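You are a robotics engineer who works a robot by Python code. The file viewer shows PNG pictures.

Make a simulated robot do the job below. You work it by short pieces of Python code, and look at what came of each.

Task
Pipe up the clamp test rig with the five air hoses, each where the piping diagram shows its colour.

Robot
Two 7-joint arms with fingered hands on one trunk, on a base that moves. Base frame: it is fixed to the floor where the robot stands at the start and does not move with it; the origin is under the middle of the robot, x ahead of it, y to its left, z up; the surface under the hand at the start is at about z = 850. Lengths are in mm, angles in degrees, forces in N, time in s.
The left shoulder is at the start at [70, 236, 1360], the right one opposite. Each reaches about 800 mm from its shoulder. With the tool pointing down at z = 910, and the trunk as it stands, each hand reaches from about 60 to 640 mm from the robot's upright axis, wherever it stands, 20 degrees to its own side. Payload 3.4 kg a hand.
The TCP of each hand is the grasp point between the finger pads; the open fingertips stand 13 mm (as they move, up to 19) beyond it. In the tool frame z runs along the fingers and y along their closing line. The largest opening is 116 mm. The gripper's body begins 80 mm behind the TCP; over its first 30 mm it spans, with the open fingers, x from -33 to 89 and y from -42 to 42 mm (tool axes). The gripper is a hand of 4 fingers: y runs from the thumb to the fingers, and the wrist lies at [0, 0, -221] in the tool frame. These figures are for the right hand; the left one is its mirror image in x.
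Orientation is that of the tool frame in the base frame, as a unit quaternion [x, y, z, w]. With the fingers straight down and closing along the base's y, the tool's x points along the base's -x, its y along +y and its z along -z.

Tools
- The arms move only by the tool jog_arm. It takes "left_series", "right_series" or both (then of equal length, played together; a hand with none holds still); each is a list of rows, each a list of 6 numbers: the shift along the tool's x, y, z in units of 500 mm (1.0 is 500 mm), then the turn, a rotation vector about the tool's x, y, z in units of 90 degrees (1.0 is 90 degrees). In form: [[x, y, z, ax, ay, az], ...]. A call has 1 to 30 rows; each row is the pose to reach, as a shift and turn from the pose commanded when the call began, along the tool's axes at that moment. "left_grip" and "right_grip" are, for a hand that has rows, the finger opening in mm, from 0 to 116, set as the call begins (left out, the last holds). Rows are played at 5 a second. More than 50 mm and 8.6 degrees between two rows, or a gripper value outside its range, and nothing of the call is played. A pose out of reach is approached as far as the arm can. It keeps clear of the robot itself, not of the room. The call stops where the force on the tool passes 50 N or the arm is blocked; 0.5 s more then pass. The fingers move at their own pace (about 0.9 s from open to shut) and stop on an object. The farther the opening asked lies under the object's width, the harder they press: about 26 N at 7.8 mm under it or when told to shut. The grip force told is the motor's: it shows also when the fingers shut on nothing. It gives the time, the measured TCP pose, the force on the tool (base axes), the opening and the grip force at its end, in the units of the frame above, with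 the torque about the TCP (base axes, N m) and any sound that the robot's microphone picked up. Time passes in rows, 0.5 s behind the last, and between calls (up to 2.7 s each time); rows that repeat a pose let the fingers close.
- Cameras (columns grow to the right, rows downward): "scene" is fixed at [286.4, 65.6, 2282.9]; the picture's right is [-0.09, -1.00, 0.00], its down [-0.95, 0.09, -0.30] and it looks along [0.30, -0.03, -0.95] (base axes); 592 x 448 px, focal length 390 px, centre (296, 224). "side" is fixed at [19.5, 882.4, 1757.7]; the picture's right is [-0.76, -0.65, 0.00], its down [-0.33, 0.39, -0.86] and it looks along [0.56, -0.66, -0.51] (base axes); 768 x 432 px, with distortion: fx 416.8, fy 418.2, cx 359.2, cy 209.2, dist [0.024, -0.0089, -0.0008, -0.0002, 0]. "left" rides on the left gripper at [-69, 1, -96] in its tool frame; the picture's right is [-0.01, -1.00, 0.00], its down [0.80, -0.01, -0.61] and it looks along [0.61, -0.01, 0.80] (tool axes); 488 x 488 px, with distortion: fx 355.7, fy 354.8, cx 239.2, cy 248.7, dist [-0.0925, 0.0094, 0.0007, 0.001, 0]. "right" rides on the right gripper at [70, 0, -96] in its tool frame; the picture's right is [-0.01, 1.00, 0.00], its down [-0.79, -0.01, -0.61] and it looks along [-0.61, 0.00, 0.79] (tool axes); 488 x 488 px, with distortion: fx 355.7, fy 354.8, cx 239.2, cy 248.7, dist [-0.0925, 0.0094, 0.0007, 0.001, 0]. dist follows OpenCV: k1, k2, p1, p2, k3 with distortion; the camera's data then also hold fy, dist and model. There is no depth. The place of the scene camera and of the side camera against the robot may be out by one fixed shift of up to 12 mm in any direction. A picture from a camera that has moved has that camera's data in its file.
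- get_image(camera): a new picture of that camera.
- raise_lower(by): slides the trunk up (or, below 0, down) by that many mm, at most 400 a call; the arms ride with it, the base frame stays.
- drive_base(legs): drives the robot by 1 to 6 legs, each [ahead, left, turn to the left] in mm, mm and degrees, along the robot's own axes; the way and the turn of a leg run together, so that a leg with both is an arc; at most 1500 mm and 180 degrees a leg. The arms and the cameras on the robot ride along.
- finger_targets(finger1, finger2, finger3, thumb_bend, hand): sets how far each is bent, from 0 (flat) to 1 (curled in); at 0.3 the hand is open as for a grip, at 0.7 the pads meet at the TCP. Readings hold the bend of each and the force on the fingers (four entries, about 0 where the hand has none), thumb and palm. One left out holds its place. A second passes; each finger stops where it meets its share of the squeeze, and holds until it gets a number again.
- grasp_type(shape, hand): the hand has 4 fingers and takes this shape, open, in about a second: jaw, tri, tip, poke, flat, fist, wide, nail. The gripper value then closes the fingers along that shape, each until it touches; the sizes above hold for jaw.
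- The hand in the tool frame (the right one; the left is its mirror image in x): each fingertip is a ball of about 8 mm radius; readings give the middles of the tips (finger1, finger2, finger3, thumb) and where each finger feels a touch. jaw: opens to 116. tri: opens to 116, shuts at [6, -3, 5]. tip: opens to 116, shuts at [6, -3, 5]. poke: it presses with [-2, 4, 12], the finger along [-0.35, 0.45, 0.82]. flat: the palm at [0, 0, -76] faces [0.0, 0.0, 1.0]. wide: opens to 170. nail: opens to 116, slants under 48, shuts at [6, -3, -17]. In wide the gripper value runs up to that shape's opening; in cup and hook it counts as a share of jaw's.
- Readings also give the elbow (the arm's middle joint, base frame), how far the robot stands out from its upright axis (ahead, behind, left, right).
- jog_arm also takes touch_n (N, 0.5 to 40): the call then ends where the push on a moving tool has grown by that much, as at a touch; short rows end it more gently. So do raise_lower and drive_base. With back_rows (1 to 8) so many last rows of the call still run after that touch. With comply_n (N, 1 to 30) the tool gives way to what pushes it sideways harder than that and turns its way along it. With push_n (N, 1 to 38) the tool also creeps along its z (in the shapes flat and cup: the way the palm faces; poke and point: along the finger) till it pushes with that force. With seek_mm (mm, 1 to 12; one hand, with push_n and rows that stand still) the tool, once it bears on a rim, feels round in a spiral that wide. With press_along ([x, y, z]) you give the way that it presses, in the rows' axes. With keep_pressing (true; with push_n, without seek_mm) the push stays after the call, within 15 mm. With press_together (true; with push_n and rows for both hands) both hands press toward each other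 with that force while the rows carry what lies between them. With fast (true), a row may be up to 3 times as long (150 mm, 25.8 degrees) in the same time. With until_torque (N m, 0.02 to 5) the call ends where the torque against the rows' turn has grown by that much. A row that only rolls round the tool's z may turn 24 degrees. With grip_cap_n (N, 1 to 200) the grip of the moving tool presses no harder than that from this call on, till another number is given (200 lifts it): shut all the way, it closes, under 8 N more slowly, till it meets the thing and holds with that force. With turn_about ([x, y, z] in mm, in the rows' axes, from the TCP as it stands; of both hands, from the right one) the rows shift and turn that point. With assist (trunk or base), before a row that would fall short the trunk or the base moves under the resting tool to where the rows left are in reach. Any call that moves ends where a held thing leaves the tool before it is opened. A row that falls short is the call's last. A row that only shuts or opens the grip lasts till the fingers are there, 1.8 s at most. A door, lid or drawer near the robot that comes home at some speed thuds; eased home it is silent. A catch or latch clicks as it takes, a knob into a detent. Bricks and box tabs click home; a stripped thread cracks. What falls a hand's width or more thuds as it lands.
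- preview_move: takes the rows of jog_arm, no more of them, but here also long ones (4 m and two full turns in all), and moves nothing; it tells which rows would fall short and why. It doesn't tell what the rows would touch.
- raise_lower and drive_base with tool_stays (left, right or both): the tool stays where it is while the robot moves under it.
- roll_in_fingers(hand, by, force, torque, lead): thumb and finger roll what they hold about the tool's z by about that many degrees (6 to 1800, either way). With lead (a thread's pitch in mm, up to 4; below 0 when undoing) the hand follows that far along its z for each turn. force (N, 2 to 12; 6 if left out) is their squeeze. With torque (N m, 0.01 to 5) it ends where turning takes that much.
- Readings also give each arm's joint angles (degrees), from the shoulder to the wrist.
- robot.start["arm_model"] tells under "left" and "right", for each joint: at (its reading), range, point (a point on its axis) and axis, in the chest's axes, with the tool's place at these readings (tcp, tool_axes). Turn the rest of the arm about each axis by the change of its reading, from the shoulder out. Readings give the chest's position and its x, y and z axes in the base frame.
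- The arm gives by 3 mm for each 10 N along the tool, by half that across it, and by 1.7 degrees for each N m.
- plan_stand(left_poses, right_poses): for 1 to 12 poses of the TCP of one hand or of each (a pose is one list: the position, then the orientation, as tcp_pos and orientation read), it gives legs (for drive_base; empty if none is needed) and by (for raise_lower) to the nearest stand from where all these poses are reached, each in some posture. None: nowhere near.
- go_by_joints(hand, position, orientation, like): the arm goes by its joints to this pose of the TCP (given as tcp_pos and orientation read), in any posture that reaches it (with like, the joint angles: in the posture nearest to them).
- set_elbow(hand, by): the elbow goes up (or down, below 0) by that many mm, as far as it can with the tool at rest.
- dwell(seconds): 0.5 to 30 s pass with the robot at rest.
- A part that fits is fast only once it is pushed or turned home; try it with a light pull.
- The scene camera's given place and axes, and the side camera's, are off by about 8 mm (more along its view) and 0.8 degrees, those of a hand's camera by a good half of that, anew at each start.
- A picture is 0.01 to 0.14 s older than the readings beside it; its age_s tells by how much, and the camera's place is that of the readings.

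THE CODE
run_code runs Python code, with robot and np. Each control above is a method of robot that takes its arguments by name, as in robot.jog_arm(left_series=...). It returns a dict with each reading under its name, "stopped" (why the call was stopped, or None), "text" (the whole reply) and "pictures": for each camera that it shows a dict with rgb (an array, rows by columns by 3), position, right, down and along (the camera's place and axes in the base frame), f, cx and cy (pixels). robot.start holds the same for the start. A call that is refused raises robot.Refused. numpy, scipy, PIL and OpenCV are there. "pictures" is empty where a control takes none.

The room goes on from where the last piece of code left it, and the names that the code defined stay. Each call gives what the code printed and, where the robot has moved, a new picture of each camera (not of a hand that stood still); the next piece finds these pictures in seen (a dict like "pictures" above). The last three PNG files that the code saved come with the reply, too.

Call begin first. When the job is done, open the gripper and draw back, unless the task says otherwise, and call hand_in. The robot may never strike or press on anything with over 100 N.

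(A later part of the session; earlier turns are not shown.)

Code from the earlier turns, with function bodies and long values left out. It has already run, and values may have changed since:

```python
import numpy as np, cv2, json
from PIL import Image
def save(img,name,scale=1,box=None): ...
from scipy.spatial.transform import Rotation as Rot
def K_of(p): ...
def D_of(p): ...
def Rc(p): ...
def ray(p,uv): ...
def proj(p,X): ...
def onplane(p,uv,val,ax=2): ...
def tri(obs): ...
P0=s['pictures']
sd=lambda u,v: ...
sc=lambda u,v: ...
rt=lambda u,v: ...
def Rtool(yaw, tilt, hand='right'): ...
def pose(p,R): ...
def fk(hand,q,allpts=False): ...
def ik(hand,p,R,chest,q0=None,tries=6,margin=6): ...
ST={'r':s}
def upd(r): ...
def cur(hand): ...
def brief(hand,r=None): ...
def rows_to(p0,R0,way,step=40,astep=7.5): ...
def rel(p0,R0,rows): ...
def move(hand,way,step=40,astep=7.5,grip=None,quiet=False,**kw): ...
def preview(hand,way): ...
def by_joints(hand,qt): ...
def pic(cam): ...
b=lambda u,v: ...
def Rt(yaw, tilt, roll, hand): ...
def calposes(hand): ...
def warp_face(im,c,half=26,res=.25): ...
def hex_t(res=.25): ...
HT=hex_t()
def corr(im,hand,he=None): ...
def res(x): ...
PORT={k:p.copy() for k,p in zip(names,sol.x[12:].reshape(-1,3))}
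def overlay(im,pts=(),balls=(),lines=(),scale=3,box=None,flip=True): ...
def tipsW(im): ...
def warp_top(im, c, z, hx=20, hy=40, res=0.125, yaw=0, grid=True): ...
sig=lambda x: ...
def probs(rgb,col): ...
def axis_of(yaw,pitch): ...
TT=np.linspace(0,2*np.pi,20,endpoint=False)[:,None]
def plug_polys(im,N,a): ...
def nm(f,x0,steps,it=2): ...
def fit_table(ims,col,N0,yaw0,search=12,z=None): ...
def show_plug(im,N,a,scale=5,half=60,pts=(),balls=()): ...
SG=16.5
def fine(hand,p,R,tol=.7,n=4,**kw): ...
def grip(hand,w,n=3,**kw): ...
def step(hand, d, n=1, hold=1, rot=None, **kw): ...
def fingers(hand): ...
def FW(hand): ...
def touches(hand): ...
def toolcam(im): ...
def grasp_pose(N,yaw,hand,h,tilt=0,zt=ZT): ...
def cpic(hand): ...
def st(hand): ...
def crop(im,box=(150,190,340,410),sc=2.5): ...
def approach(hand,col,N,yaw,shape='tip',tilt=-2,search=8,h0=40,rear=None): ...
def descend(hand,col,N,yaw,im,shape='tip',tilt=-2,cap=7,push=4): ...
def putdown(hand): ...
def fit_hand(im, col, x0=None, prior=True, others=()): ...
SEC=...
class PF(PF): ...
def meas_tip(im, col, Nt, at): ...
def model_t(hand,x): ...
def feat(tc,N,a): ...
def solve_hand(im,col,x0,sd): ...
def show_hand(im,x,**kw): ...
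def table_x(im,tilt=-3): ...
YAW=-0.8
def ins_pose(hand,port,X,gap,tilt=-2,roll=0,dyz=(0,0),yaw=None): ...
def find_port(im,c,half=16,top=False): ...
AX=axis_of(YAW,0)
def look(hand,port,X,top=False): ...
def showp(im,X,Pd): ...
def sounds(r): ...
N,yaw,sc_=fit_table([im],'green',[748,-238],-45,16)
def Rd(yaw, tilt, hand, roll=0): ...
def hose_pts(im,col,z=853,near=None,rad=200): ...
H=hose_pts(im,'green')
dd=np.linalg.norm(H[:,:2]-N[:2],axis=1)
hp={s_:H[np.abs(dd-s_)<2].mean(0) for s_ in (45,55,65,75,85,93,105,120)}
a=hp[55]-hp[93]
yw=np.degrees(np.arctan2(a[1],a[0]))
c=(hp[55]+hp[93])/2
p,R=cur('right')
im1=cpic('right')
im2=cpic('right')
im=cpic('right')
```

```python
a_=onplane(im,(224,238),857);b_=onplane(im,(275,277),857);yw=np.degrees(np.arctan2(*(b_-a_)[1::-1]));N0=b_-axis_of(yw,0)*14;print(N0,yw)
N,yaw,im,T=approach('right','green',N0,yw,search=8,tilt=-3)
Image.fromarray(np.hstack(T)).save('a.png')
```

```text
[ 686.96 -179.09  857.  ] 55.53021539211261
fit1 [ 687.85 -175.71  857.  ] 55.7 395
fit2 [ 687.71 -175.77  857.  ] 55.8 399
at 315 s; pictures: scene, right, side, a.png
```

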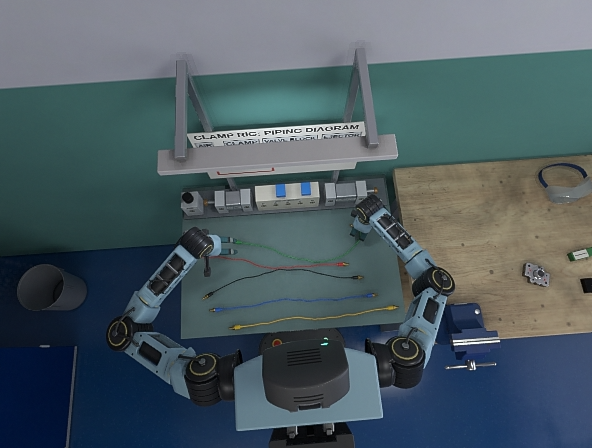

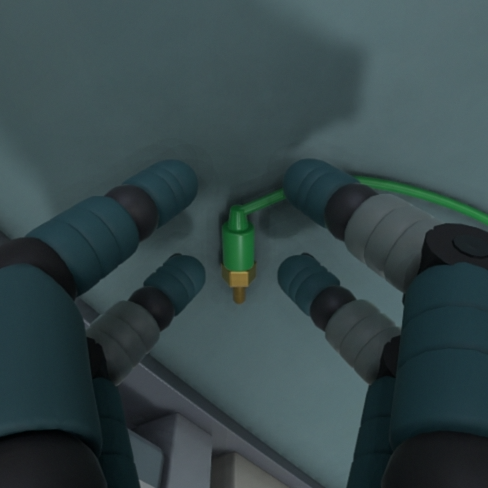

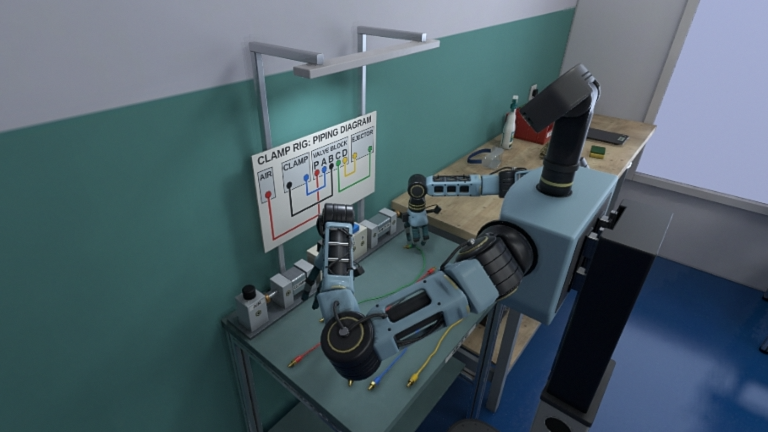

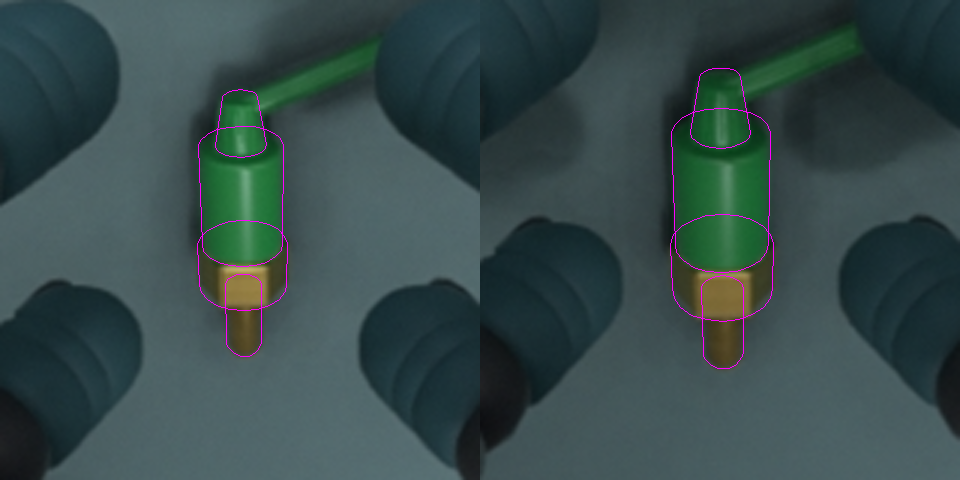

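```python
upd(robot.finger_targets(finger1=.69,thumb_bend=.69,hand='right'))
im=descend('right','green',N,yaw,im,tilt=-6)
step('right',[0,0,14],2,0)
def lay(hand,Nn,yw,via=(),tilt=-3,h=12):
    way=[grasp_pose(np.array([*v[:2],857.]),v[2],hand,v[3],tilt,4.6) for v in via]+[grasp_pose(np.array([*Nn,857.]),yw,hand,h,tilt,4.6)]
    move(hand,way,step=10,astep=4);fingers(hand)
    p,R=grasp_pose(np.array([*Nn,857.]),yw,hand,1.0,tilt,4.6);step(hand,[0,0,p[2]-cur(hand)[0][2]],3,touch_n=4)
    grip(hand,25,4);step(hand,[0,0,45],3)
lay('right',[700,-205],0,tilt=-6)
im=cpic('right');N,yaw,sc_=fit_table([im],'green',[700,-205],0,4);print(N,yaw,sc_)
Image.fromarray(show_plug(im,N,axis_of(yaw,0),half=100,scale=3)).save('a.png')
```

```text
d [-0.07 -1.8  -8.61] rot [-2.54  1.61 -0.08]
right t 319.2 p [669.6, -205.6, 865.8] F [0.1, 0.0, 1.5] T [0.03, -0.02, -0.03] w 4.6 g 0.6 stop stopped in row 9 (right hand): the force on the tool changed by as much as was asked; the commanded pose now lies on the row's line, as far along as the tool got {}
right t 320.2 p [669.3, -206.3, 864.9] F [1.5, 0.1, 3.9] T [0.03, -0.1, -0.02] w 4.6 g 1.7 stop None {}
   tips [[19.5, 9.7, 5.8], [-18.7, 20.3, 4.0], [-18.9, -20.0, 5.4], [17.9, -10.0, 5.2]] ff [0.1, 0.8, 3.1, 0.0, 0.1, 0.0] bend [0.69, 0.61, 0.61, 0.69] fingers
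   touch [None, [-23.0, 21.5, 13.6], [-22.6, -23.1, 13.6], None]
right t 322.6 p [669.1, -206.4, 864.8] F [-0.5, 0.9, 3.5] T [0.09, -0.01, 0.04] w 0.2 g 6.7 stop None {}
   tips [[18.3, 6.0, 5.1], [-18.7, 13.4, 3.5], [-19.1, -10.3, 3.9], [17.8, -5.2, 5.3]] ff [0.0, 8.0, 6.5, 0.0, 0.0, 0.0] bend [0.71, 0.67, 0.69, 0.7] tip
   touch [None, [-20.1, 9.0, 7.6], [-19.2, -6.4, 7.2], None]
right t 326.8 p [666.5, -205.9, 880.2] F [-0.5, 0.8, -0.2] T [0.02, 0.01, 0.01] w 0.2 g 6.7 stop None {}
   err [ 1.42 -0.9   1.64] 0.3 q [47.5, 34.6, -52.9, 71.9, 57.4, -93.1, -63.6]
   tips [[18.3, 6.0, 5.1], [-18.7, 13.4, 3.5], [-19.1, -10.3, 3.9], [17.8, -5.2, 5.3]] ff [0.1, 5.2, 5.5, 0.1, 0.1, 0.1] bend [0.71, 0.67, 0.69, 0.7] tip
[ 703.35 -205.44  857.  ] 1.7360287402143157 422.90329983273585
at 331 s; pictures: scene, right, side, a.png
```

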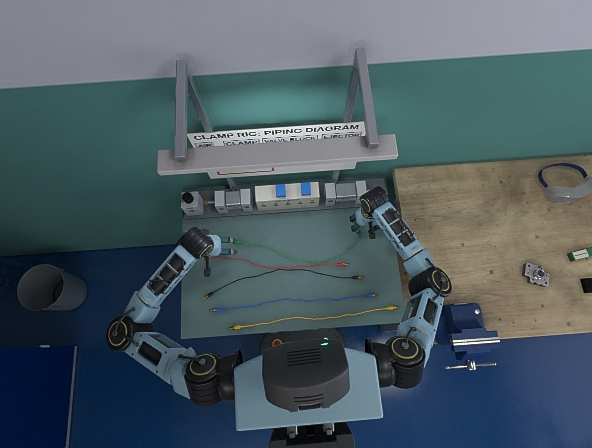

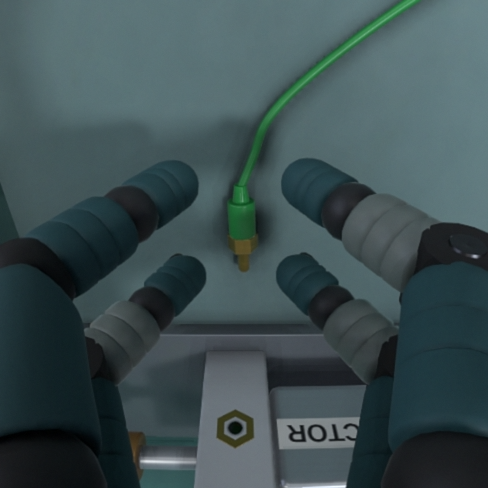

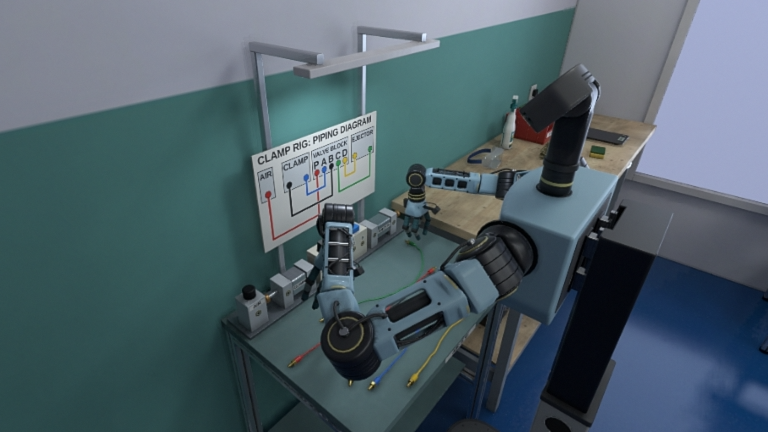

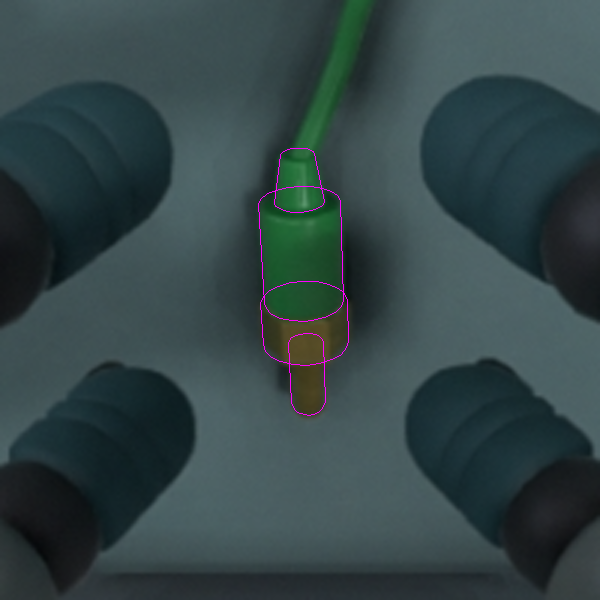

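```python
save(P0['side'],'a.png',5,(480,180,640,300));save(seen['scene'],'b.png',5,(390,270,550,390))
print(tri([(P0['side'],(392,202)),(P0['scene'],(394,169))]),'wood back-left corner')
print(onplane(P0['scene'],(420,339),900),onplane(P0['side'],(548,262),900))
```

```text
(array([ 905.74, -376.62,  889.76]), [3.7, 3.7]) wood back-left corner
[ 270.46 -356.22  900.  ] [ 255.86 -370.21  900.  ]
at 331 s; pictures: a.png, b.png
```

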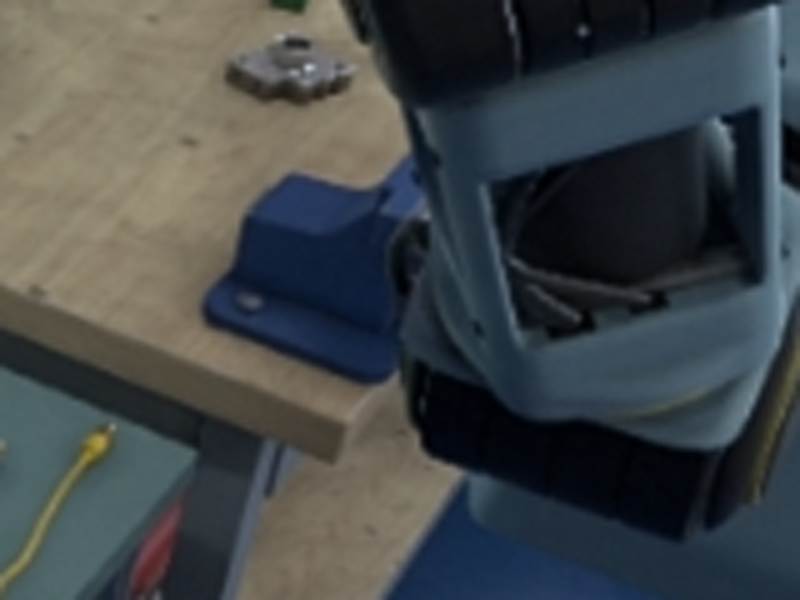

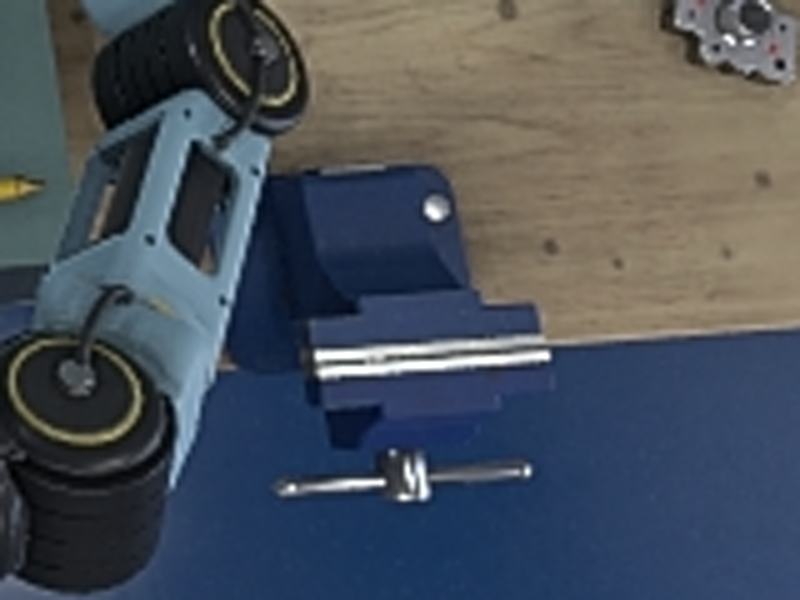

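```python
NG,YG=N.copy(),yaw
move('right',[([620,-220,1000],Rtool(0,0))])
r=upd(robot.drive_base(legs=[[0,55,0]]));print(r['robot x, y, heading'],r['stopped'],r['chest position'])
move('right',[([620,-180,990],Rtool(-90,0)),([620,-180,990],Rd(0,0,'right'))]);print(ST['r']['right_elbow'])
move('right',[([660,-195,970],Rd(0,30,'right'))]);print(ST['r']['right_elbow'])
move('right',[([675,-200,960],Rd(0,62,'right'))]);print(ST['r']['right_elbow'])
```

```text
right t 331.8 p [619.9, -218.6, 999.6] F [-0.4, 1.0, -0.3] T [-0.01, 0.0, -0.04] w 25.1 g 0.1 stop None {}
   err [-0.1  1.4 -0.4] 0.4 q [46.4, 51.4, -45.0, 103.1, 66.3, -102.9, -51.9]
[154.6, 106.9, -0.4] None [151.9, 108.5, 1279.5]
right t 339.3 p [619.4, -179.4, 989.5] F [0.9, -0.9, -0.3] T [0.0, 0.0, -0.01] w 25.1 g 0.0 stop None {}
   err [-0.6  0.6 -0.5] 0.3 q [40.5, 50.1, -38.3, 102.1, 62.5, -104.4, 124.5]
[357.3, -324.9, 1150.6]
right t 340.9 p [658.9, -194.4, 971.3] F [0.6, -0.3, -0.4] T [-0.02, 0.0, -0.03] w 25.1 g 0.0 stop None {}
   err [-1.1  0.6  1.3] 0.4 q [21.3, 62.4, -32.9, 116.3, 43.8, -70.0, 130.8]
[289.7, -360.6, 1158.1]
right t 342.4 p [676.1, -200.0, 959.6] F [0.2, -0.6, 0.5] T [0.02, -0.01, 0.02] w 25.1 g 0.1 stop None {}
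   err [ 1.1  0.  -0.4] 0.5 q [-8.1, 58.4, -21.0, 118.6, -5.7, -38.9, 155.1]
[225.2, -354.9, 1124.3]
at 342 s; pictures: scene, right, left, side
```

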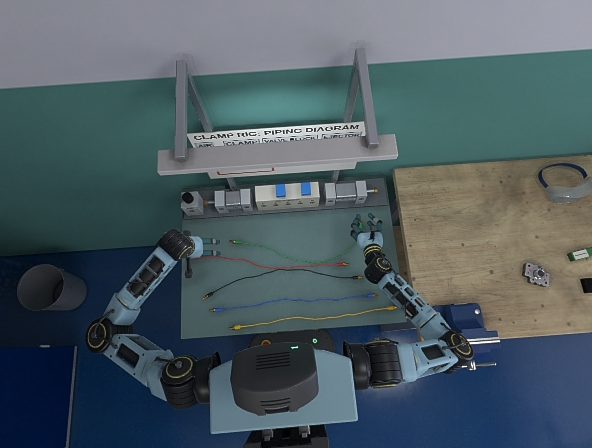

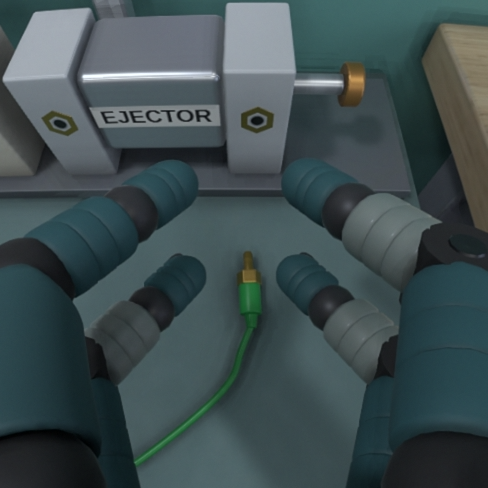

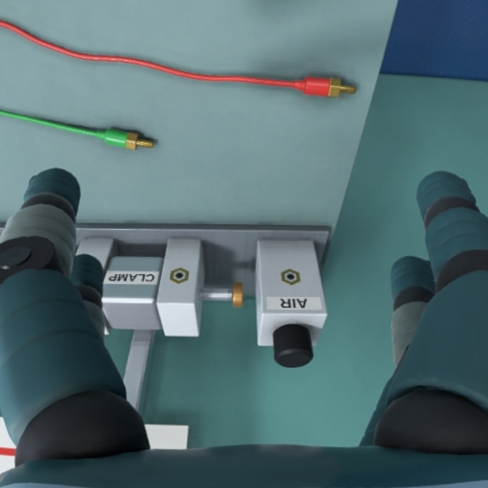

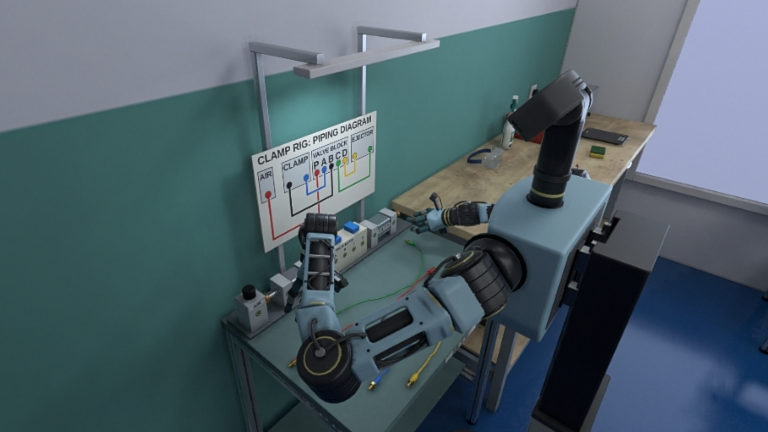

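```python
r=upd(robot.set_elbow(hand='right',by=-75));print(r['right_elbow'],r['right_joint angles'])
TD=62
def dart_pose(N,yaw,hand,h,tilt=None):
    R=Rd(yaw,tilt or TD,hand);c=np.r_[(N-axis_of(yaw,0)*SG)[:2],850.5+7.8+h]
    return c-R@np.array([19*FW(hand),0,4.6]),R
def dart_approach(hand,col,N,yaw,search=4):
    T=[]
    for h,s_ in ((40,search),(13,0)):
        p,R=dart_pose(N,yaw,hand,h);r=move(hand,[(p,R)],step=15,astep=4,quiet=True)
        if r['stopped']:print('STOP',r['stopped'])
        im=cpic(hand);N,yaw,sc_=fit_table([im],col,N,yaw,s_);print('fit',N,round(yaw,1),round(sc_),'elbow',ST['r'][hand+'_elbow'],ST['r'][hand+'_joint angles']);T.append(show_plug(im,N,axis_of(yaw,0),half=80,scale=3))
    return N,yaw,im,T
N,yaw,im,T=dart_approach('right','green',NG,YG)
Image.fromarray(np.hstack(T)).save('a.png')
```

```text
[183.7, -275.6, 1051.7] [-15.5, 33.4, -2.7, 118.3, 7.0, -39.0, 117.8]
fit [ 699.23 -203.96  857.  ] 1.7 459 elbow [194.6, -267.1, 1044.2] [-12.3, 31.7, -5.6, 107.9, 6.7, -30.5, 115.7]
fit [ 700.43 -203.89  857.  ] 1.5 446 elbow [193.7, -261.7, 1039.8] [-12.4, 30.9, -6.7, 103.3, 6.7, -25.7, 114.5]
at 346 s; pictures: scene, right, side, a.png
```

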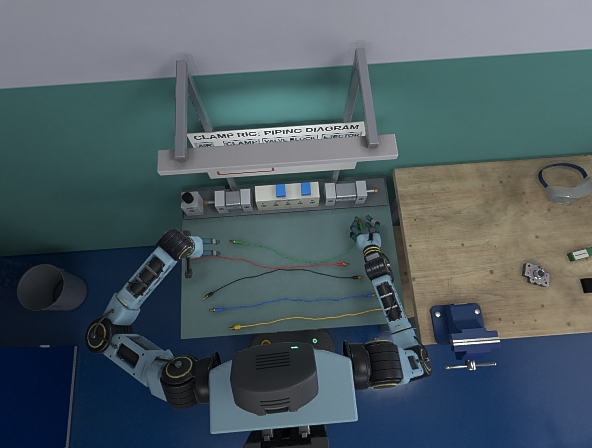

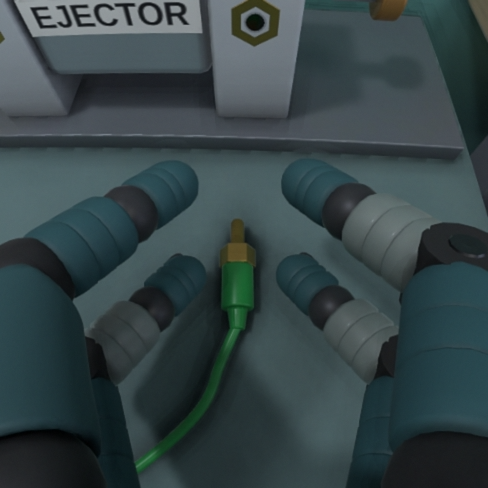

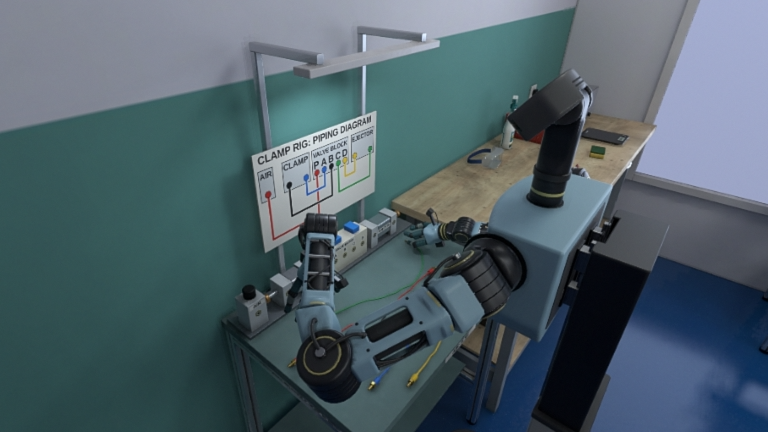

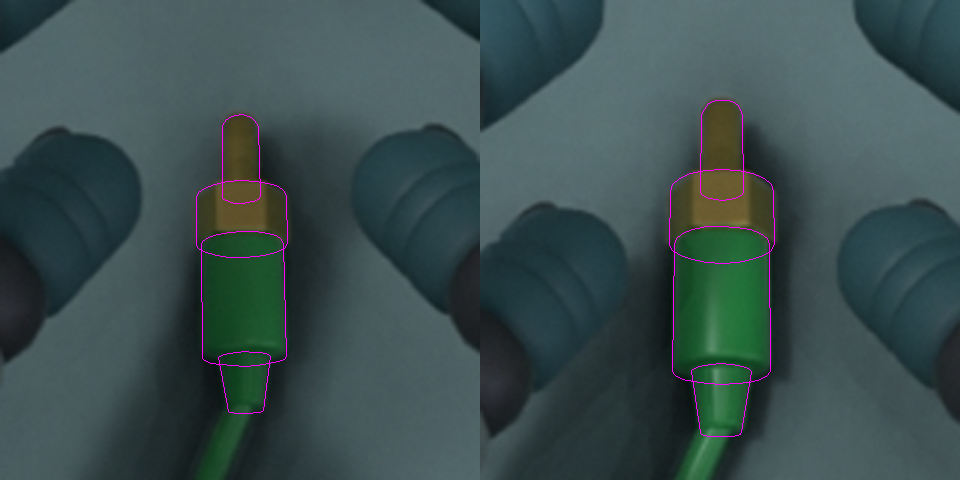

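```python
def along(hand,d): return [float(x) for x in cur(hand)[1].T@np.array(d,float)]
def dart_descend(hand,N,yaw,im,cap=12,push=4):
    p,R=dart_pose(N,yaw,hand,5);d=p-im['tcp'][0];rot=np.degrees(Rot.from_matrix(R@im['tcp'][1].T).as_rotvec());print('d',d,'rot',rot)
    step(hand,d,2,rot=rot)
    r=step(hand,[0,0,-11],9,0,touch_n=3);brief(hand)
    upd(robot.jog_arm(**{hand+'_series':[[0]*6]*5},push_n=push,press_along=along(hand,[0,0,-1])));st(hand)
    upd(robot.jog_arm(**{hand+'_series':[[0]*6]*10,hand+'_grip':0},push_n=push,press_along=along(hand,[0,0,-1]),grip_cap_n=cap));st(hand)
    p,R=cur(hand);print('tip centre',p+R@np.array([19*FW(hand),0,4.6]))
    return cpic(hand)
BOX=(150,150,340,370)
im=dart_descend('right',N,yaw,im);T=[crop(im,BOX)];im_tab=im
step('right',[0,0,10],2,1);upd(robot.dwell(seconds=3));st('right');T.append(crop(cpic('right'),BOX))
grip('right',0,8,grip_cap_n=20);upd(robot.dwell(seconds=4));st('right');T.append(crop(cpic('right'),BOX))
Image.fromarray(np.hstack(T)).save('a.png')
```

```text
d [ 0.6   1.51 -7.75] rot [ 0.06  0.16 -0.53]
right t 348.7 p [690.2, -203.4, 876.9] F [0.5, -0.5, 3.3] T [-0.01, -0.01, 0.0] w 25.1 g 0.0 stop stopped in row 7 (right hand): the force on the tool changed by as much as was asked; the commanded pose now lies on the row's line, as far along as the tool got {}
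right t 350.1 p [689.8, -203.2, 876.9] F [-0.3, -1.2, 4.8] T [0.0, -0.03, -0.01] w 24.6 g 0.1 stop None {}
   tips [[18.6, 19.7, 5.8], [-18.7, 20.0, 5.0], [-19.3, -19.3, 4.8], [18.0, -20.9, 4.9]] ff [0.0, 1.7, 3.0, 0.0, 0.0, 0.0] bend [0.62, 0.61, 0.62, 0.61] tip
   touch [None, [-22.4, 21.9, 14.3], [-22.8, -22.1, 13.8], None]
right t 353.1 p [689.9, -203.5, 877.1] F [0.7, -0.2, 4.8] T [-0.03, -0.02, -0.07] w 1.1 g 12.1 stop None {}
   tips [[19.1, 5.0, 3.7], [-18.4, 10.8, 4.7], [-19.2, -12.1, 4.7], [18.3, -6.2, 4.8]] ff [0.1, 13.1, 12.2, 0.0, 0.0, 0.0] bend [0.72, 0.68, 0.67, 0.72] tip
   touch [None, [-19.4, 6.2, 6.9], [-19.2, -7.0, 4.7], None]
tip centre [ 685.05 -203.64  858.16]
right t 357.1 p [689.9, -204.1, 885.6] F [-0.2, 0.0, 0.2] T [0.02, 0.01, -0.01] w 1.0 g 11.5 stop None {}
   tips [[19.1, 5.0, 3.7], [-18.4, 10.8, 4.7], [-19.2, -12.1, 4.7], [18.3, -6.2, 4.8]] ff [0.1, 11.6, 11.8, 0.0, 0.1, 0.0] bend [0.72, 0.68, 0.68, 0.72] tip
   touch [None, [-19.6, 5.8, 6.2], [-18.7, -7.0, 5.2], None]
right t 362.8 p [689.9, -204.1, 885.6] F [0.1, -0.4, -0.7] T [0.03, -0.01, -0.01] w 1.5 g 20.1 stop None {}
   tips [[18.6, 4.1, 3.7], [-18.4, 10.8, 4.7], [-19.4, -11.2, 5.0], [17.7, -4.9, 2.9]] ff [0.0, 18.1, 18.3, 0.1, 0.1, 0.1] bend [0.72, 0.68, 0.68, 0.73] tip
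   touch [None, [-20.3, 6.1, 4.5], [-18.9, -6.6, 5.0], None]
at 363 s; pictures: scene, right, side, a.png
```

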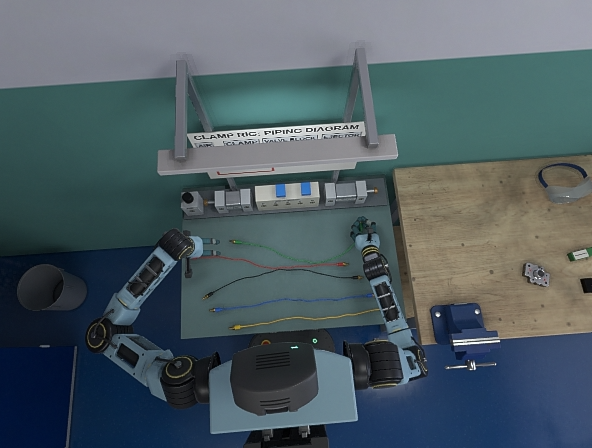

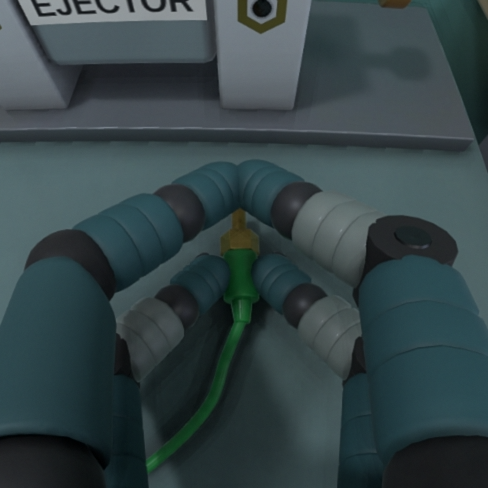

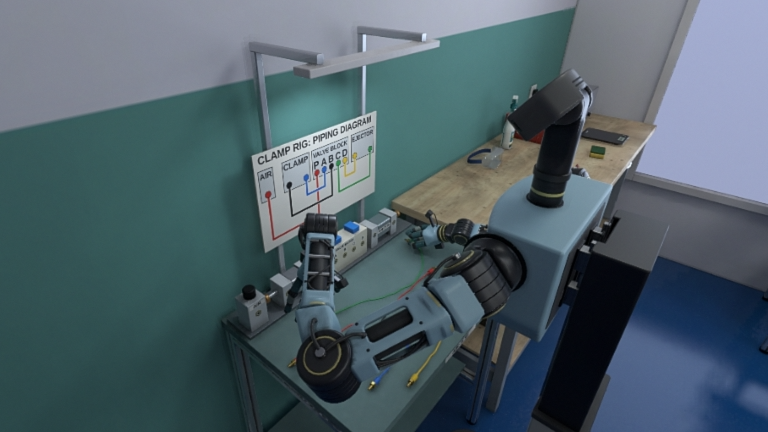

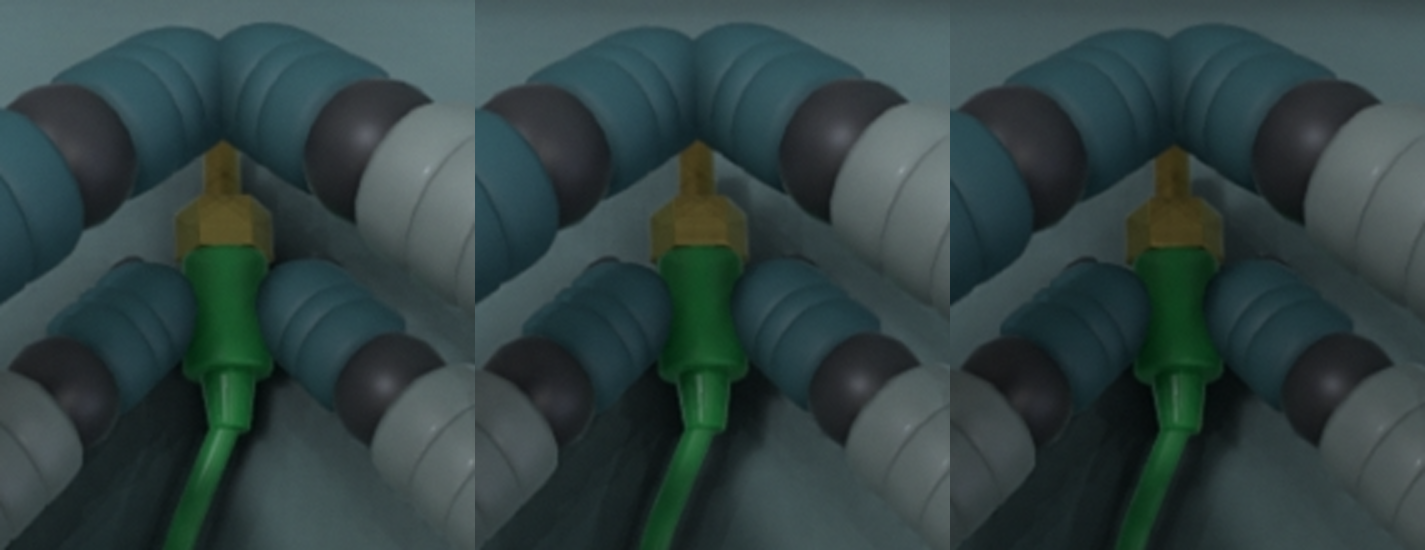

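```python
upd(robot.finger_targets(finger1=.15,thumb_bend=.15,hand='right'));st('right');im0=cpic('right');T=[crop(im0,BOX)]
upd(robot.dwell(seconds=3));st('right')
step('right',[0,0,46],8,1);st('right');im=cpic('right');T.append(crop(im,BOX))
Image.fromarray(np.hstack(T)).save('a.png')
```

```text
right t 364.1 p [689.9, -204.1, 885.6] F [-0.2, 0.9, -0.5] T [0.01, -0.01, 0.0] w 92.9 g 8.3 stop None {}
   tips [[18.1, 38.0, 9.1], [-18.4, 10.8, 4.7], [-18.8, -11.8, 5.3], [18.0, -69.9, 0.8]] ff [0.0, 7.9, 8.2, 0.1, 0.0, 0.1] bend [0.49, 0.68, 0.67, 0.32] fingers
   touch [None, [-20.0, 6.3, 6.0], [-19.3, -6.7, 6.1], None]
right t 367.1 p [689.9, -204.1, 885.6] F [1.0, -0.5, -0.7] T [0.01, 0.0, 0.01] w 96.3 g 7.7 stop None {}
   tips [[18.8, 39.1, 9.3], [-18.4, 10.8, 4.7], [-18.8, -11.8, 5.3], [18.5, -71.5, 1.3]] ff [0.1, 8.0, 8.1, 0.0, 0.0, 0.0] bend [0.48, 0.68, 0.67, 0.32] fingers
   touch [None, [-20.2, 5.9, 6.2], [-18.7, -6.8, 5.4], None]
right t 369.2 p [689.6, -203.2, 932.3] F [-0.8, -0.1, -0.3] T [0.01, 0.01, -0.02] w 96.3 g 8.3 stop None {}
   tips [[18.8, 39.1, 9.3], [-18.4, 10.8, 4.7], [-18.8, -11.8, 5.3], [18.5, -71.5, 1.3]] ff [0.0, 8.0, 8.2, 0.1, 0.0, 0.1] bend [0.48, 0.68, 0.67, 0.32] fingers
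   touch [None, [-19.1, 5.4, 5.8], [-19.0, -7.5, 6.7], None]
at 369 s; pictures: scene, right, side, a.png
```

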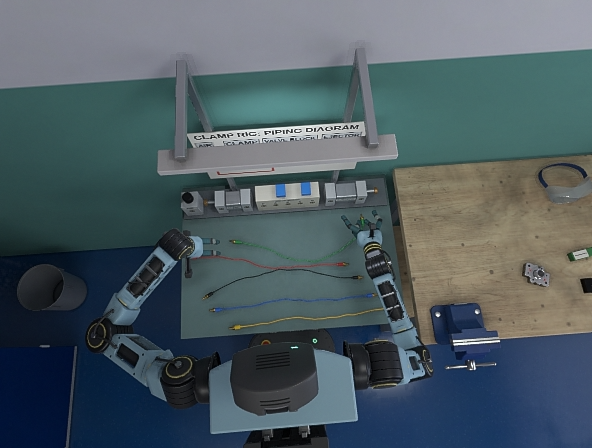

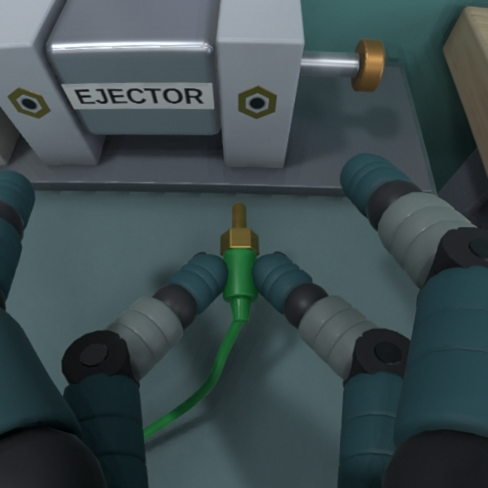

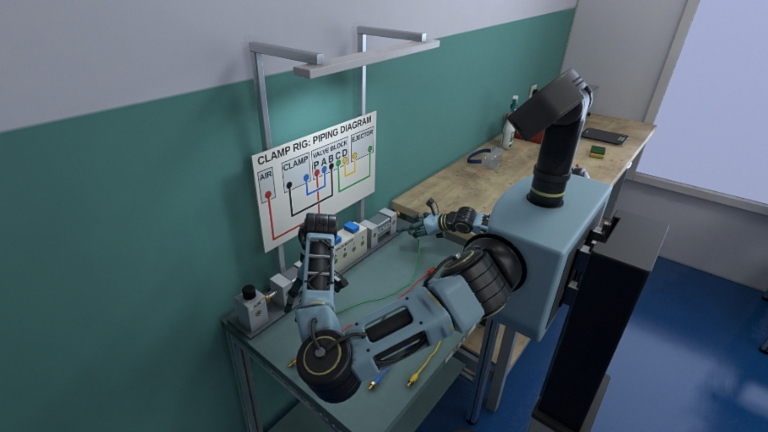

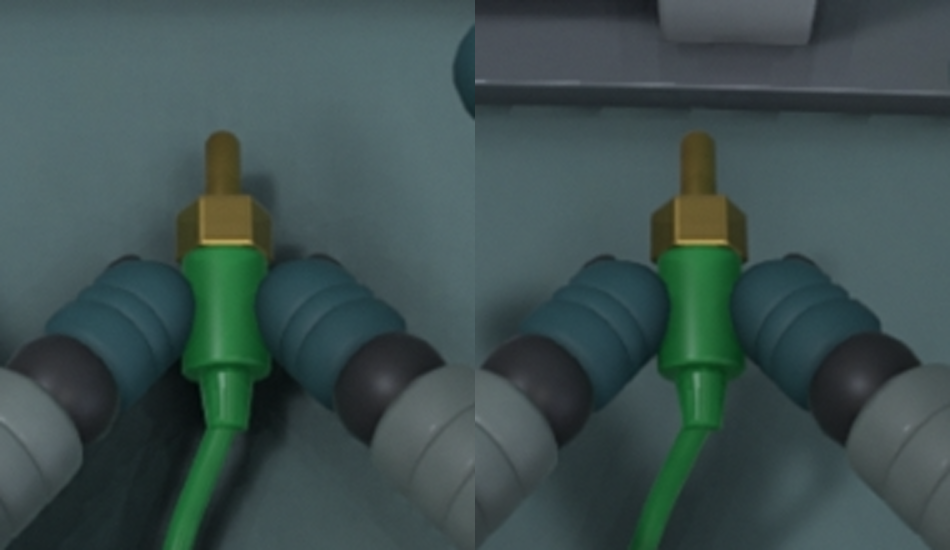

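```python
r=upd(robot.finger_targets(finger1=.1,thumb_bend=.1,hand='right'));st('right');print([l for l in r['text'].split('\n')][-3:])
r=upd(robot.finger_targets(finger1=.1,thumb_bend=.1,hand='right'));st('right')
r=upd(robot.jog_arm(right_series=[[0]*6]*3,grip_cap_n=32));st('right')
r=upd(robot.finger_targets(finger2=.8,finger3=.8,hand='right'));st('right')
upd(robot.dwell(seconds=3));st('right')
im=cpic('right');Image.fromarray(crop(im,BOX)).save('a.png')
```

```text
right t 370.1 p [689.5, -203.2, 932.2] F [-0.1, 0.2, -0.1] T [0.0, 0.01, 0.0] w 135.0 g 8.2 stop None {}
   tips [[19.2, 65.3, 2.8], [-18.4, 10.8, 4.7], [-18.8, -11.8, 5.3], [18.8, -83.7, -5.0]] ff [0.0, 7.9, 8.2, 0.0, 0.1, 0.1] bend [0.3, 0.68, 0.67, 0.13] fingers
   touch [None, [-20.1, 5.9, 6.1], [-19.2, -7.5, 6.0], None]
['stands out: [567.0, 263.0, 538.0, 447.0]', 'chest position: [150.9, 109.2, 1279.8]', 'chest axes: [[1.0, -0.0018, -0.0019], [0.0018, 1.0, -0.0001], [0.0019, 0.0001, 1.0]]']
right t 371.0 p [689.5, -203.2, 932.2] F [0.4, -0.9, -0.5] T [-0.03, 0.01, -0.01] w 147.2 g 8.4 stop None {}
   tips [[18.1, 79.0, -2.4], [-18.4, 10.8, 4.7], [-18.8, -11.8, 5.3], [18.8, -83.7, -5.0]] ff [0.1, 8.0, 8.1, 0.0, 0.1, 0.0] bend [0.16, 0.68, 0.67, 0.13] fingers
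   touch [None, [-19.9, 5.9, 6.5], [-18.8, -7.8, 6.4], None]
right t 371.7 p [689.5, -203.2, 932.2] F [0.2, 0.0, -0.1] T [-0.02, -0.05, -0.03] w 152.9 g 7.4 stop None {}
   tips [[19.0, 84.1, -5.6], [-18.4, 10.8, 4.7], [-18.8, -11.8, 5.3], [18.8, -83.7, -5.0]] ff [0.1, 7.9, 8.1, 0.0, 0.0, 0.0] bend [0.1, 0.68, 0.67, 0.13] fingers
   touch [None, [-19.8, 5.1, 6.6], [-18.7, -7.4, 6.1], None]
right t 372.6 p [689.6, -203.2, 932.2] F [0.6, 0.7, -1.1] T [-0.02, -0.02, 0.03] w 153.0 g 7.2 stop None {}
   tips [[19.0, 84.1, -5.6], [-18.4, 10.8, 4.7], [-18.8, -11.8, 5.3], [18.8, -83.7, -5.0]] ff [0.0, 7.8, 8.0, 0.0, 0.0, 0.0] bend [0.09, 0.68, 0.67, 0.13] fingers
   touch [None, [-19.5, 5.5, 6.5], [-18.6, -6.7, 5.8], None]
right t 375.6 p [689.5, -203.2, 932.2] F [-0.6, 0.0, -0.1] T [0.0, 0.01, 0.01] w 153.0 g 8.1 stop None {}
   tips [[19.0, 84.1, -5.6], [-18.4, 10.8, 4.7], [-18.8, -11.8, 5.3], [18.8, -83.7, -5.0]] ff [0.0, 7.7, 8.0, 0.0, 0.0, 0.1] bend [0.09, 0.68, 0.67, 0.13] fingers
   touch [None, [-19.6, 6.2, 6.2], [-19.2, -7.1, 6.6], None]
at 376 s; pictures: scene, right, side, a.png
```

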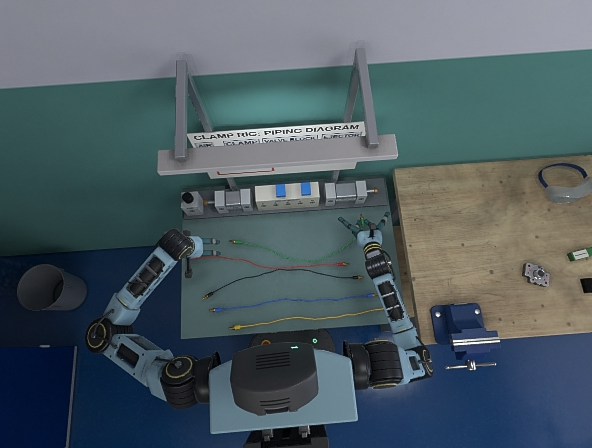

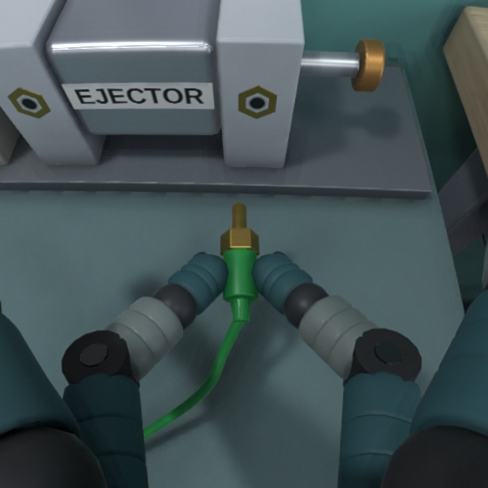

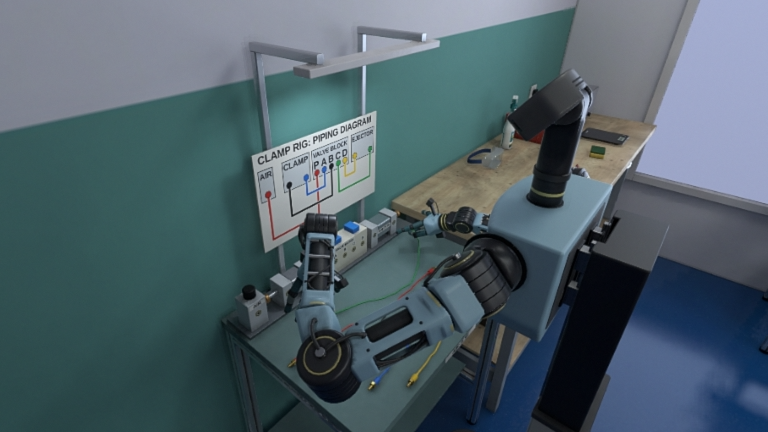

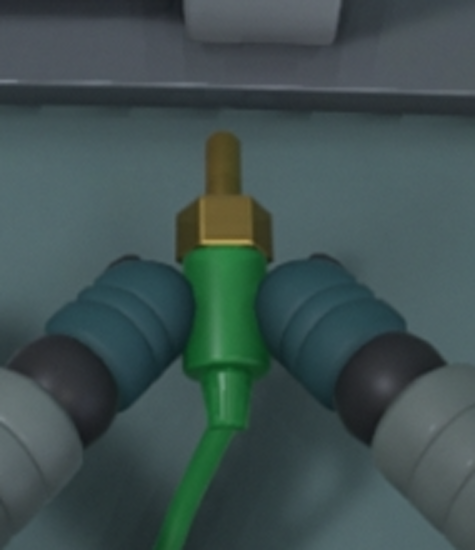

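```python
upd(robot.jog_arm(right_series=[[0]*6]*2,grip_cap_n=200))
r=upd(robot.finger_targets(finger1=0,thumb_bend=0,finger2=.85,finger3=.85,hand='right'));upd(robot.dwell(seconds=1));st('right')
def model_t(hand,x):
    # x: side, up, nut ahead of pinch, yaw, pitch  - in the level frame of the leaning grip
    G=Rd(0,TD,hand).T;a=G@axis_of(x[3],x[4]);return np.array([19*FW(hand),0,4.6])+G@np.array([0,x[0],x[1]])+a*x[2],a
def meas_tip(im,col,Nt,at):
    tc=toolcam(im);S=6;c=proj(tc,Nt)[0];x0,y0=int(c[0])-28,int(c[1])-42
    cr=cv2.resize(im['rgb'][y0:y0+66,x0:x0+56],None,fx=S,fy=S,interpolation=cv2.INTER_CUBIC)
    f=cr.astype(np.float32);y=(f[...,0]-f[...,2])/(f.sum(2)/3+12)
    m=(y>.14)&(f[...,0]<f[...,1]*1.6)&(f[...,0]>f[...,1]*.85)
    m=cv2.morphologyEx(m.astype(np.uint8),cv2.MORPH_CLOSE,np.ones((9,9),np.uint8))
    n,lab,stt,_=cv2.connectedComponentsWithStats(m);k=1+np.argmax(stt[1:,4]);m=lab==k
    vb=np.where(m.sum(1)>S*3)[0].min()
    uu=np.mean([np.where(r_)[0][[0,-1]].mean() for r_ in m[vb+6*S:vb+16*S] if r_.any()])
    un=np.mean([np.where(r_)[0][[0,-1]].mean() for r_ in m[vb+36*S:vb+46*S] if r_.any()])
    back=lambda u,o:(u+.5)/S-.5+o
    return back(vb,y0),back(uu,x0),back(un,x0)
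def feat(tc,N,a):
    u=np.array([0,1.,0]);v=np.cross(a,u);ring=np.cos(TT)*u+np.sin(TT)*v
    X=np.vstack([N+a*s_+ring*r_ for s_,r_ in SEC[0][1]]);return np.array([proj(tc,X)[:,1].min()+.2,proj(tc,N+a*10)[0,0],proj(tc,N-a*2)[0,0]])
X=solve_hand(im0,'green',np.array([0,-1.2,SG,0,0]),np.array([2,.01,3,5,.01]))
im=cpic('right');X=solve_hand(im,'green',X,np.array([1,.3,.3,3,2.5]));T=[show_hand(im,X,half=62,scale=4)]
def ins_pose(hand,port,X,gap,roll=0):
    N,a=model_t(hand,X);R=Rd(YAW-X[3],TD+X[4]*-1,hand,roll)
    return PORT[port]-AX*gap-R@(N+14*a),R
def find_port(im,c,half=16,top=False):
    w,g=warp_face(im,c,half);t=HT;mask=np.ones_like(t)
    if top:
        gg=np.arange(-11,11+1e-6,.25);Yg,Zg=np.meshgrid(gg,-gg)
        mask=((Zg>4.2)|((np.abs(Yg)>4.5)&(Zg>-4))).astype(np.float32)
    m=cv2.matchTemplate(w[...,2].astype(np.float32),t,cv2.TM_CCOEFF_NORMED,mask=mask);m[~np.isfinite(m)]=0
    _,sc_,_,(i,j)=cv2.minMaxLoc(m);o=HT.shape[0]//2
    X=np.array([c[0],c[1]-g[i+o],c[2]-g[j+o]])
    return proj(im,X)[0],sc_,X
def showp(im,X,Pd,scale=4):
    t=np.linspace(0,2*np.pi,7)+np.pi/2;hexp=[Pd+9.6*np.array([0,np.cos(a),np.sin(a)]) for a in t]
    c=proj(im,Pd)[0].astype(int);box=(c[0]-50,c[1]-34,c[0]+50,c[1]+90)
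    N,a=model_t(im['hand'],X);p,R=im['tcp']
    return overlay(im,pts=[Pd,p+R@(N+14*a)],lines=[hexp],scale=scale,box=box)
p,R=ins_pose('right','ER',X,13);move('right',[(p,R)],step=8)
im,Pd,gap,off=look('right','ER',X);T.append(showp(im,X,Pd))
step('right',off*[1,1,.5]+AX*(gap-3),3,2)
im,Pd,gap,off=look('right','ER',X,top=1);T.append(showp(im,X,Pd));print(ST['r']['right_elbow'])
Image.fromarray(np.hstack(T)).save('a.png')
```

```text
right t 378.0 p [689.6, -203.2, 932.2] F [0.5, -0.1, -0.8] T [-0.03, 0.02, 0.02] w 168.9 g 7.1 stop None {}
   tips [[18.5, 91.6, -11.7], [-19.1, 11.4, 4.8], [-18.8, -11.8, 5.3], [18.6, -92.3, -10.7]] ff [0.0, 7.4, 7.6, 0.0, 0.0, 0.0] bend [0.0, 0.67, 0.67, 0.0] fingers
   touch [None, [-20.7, 6.6, 6.4], [-18.7, -6.0, 6.8], None]
meas [202.58 238.57 239.01] x [ 0.45 -1.2  17.37  0.46  0.  ] tip [-5.33 -0.7  32.86]
meas [202.25 238.84 239.39] x [ 0.29 -1.19 17.39  0.55  0.42] tip [-5.11 -0.59 32.76]
right t 379.7 p [734.5, -209.2, 932.4] F [1.0, 0.1, -0.7] T [0.02, -0.02, -0.01] w 168.9 g 7.6 stop None {}
   err [ 1.12  0.76 -0.13] 0.3 q [-2.1, 29.7, -7.8, 102.2, 8.0, -35.7, 114.1]
look ER score 0.9 port-map [ 0.    0.75 -2.25] gap 13.26 off [ 0.48 -0.37] yaw/pitch -0.6 -0.1
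look ER score 0.92 port-map [ 0.    1.   -2.75] gap 3.74 off [ 0.88 -0.75] yaw/pitch -0.7 -0.2
[247.4, -252.7, 1040.8]
at 381 s; pictures: scene, right, side, a.png
```

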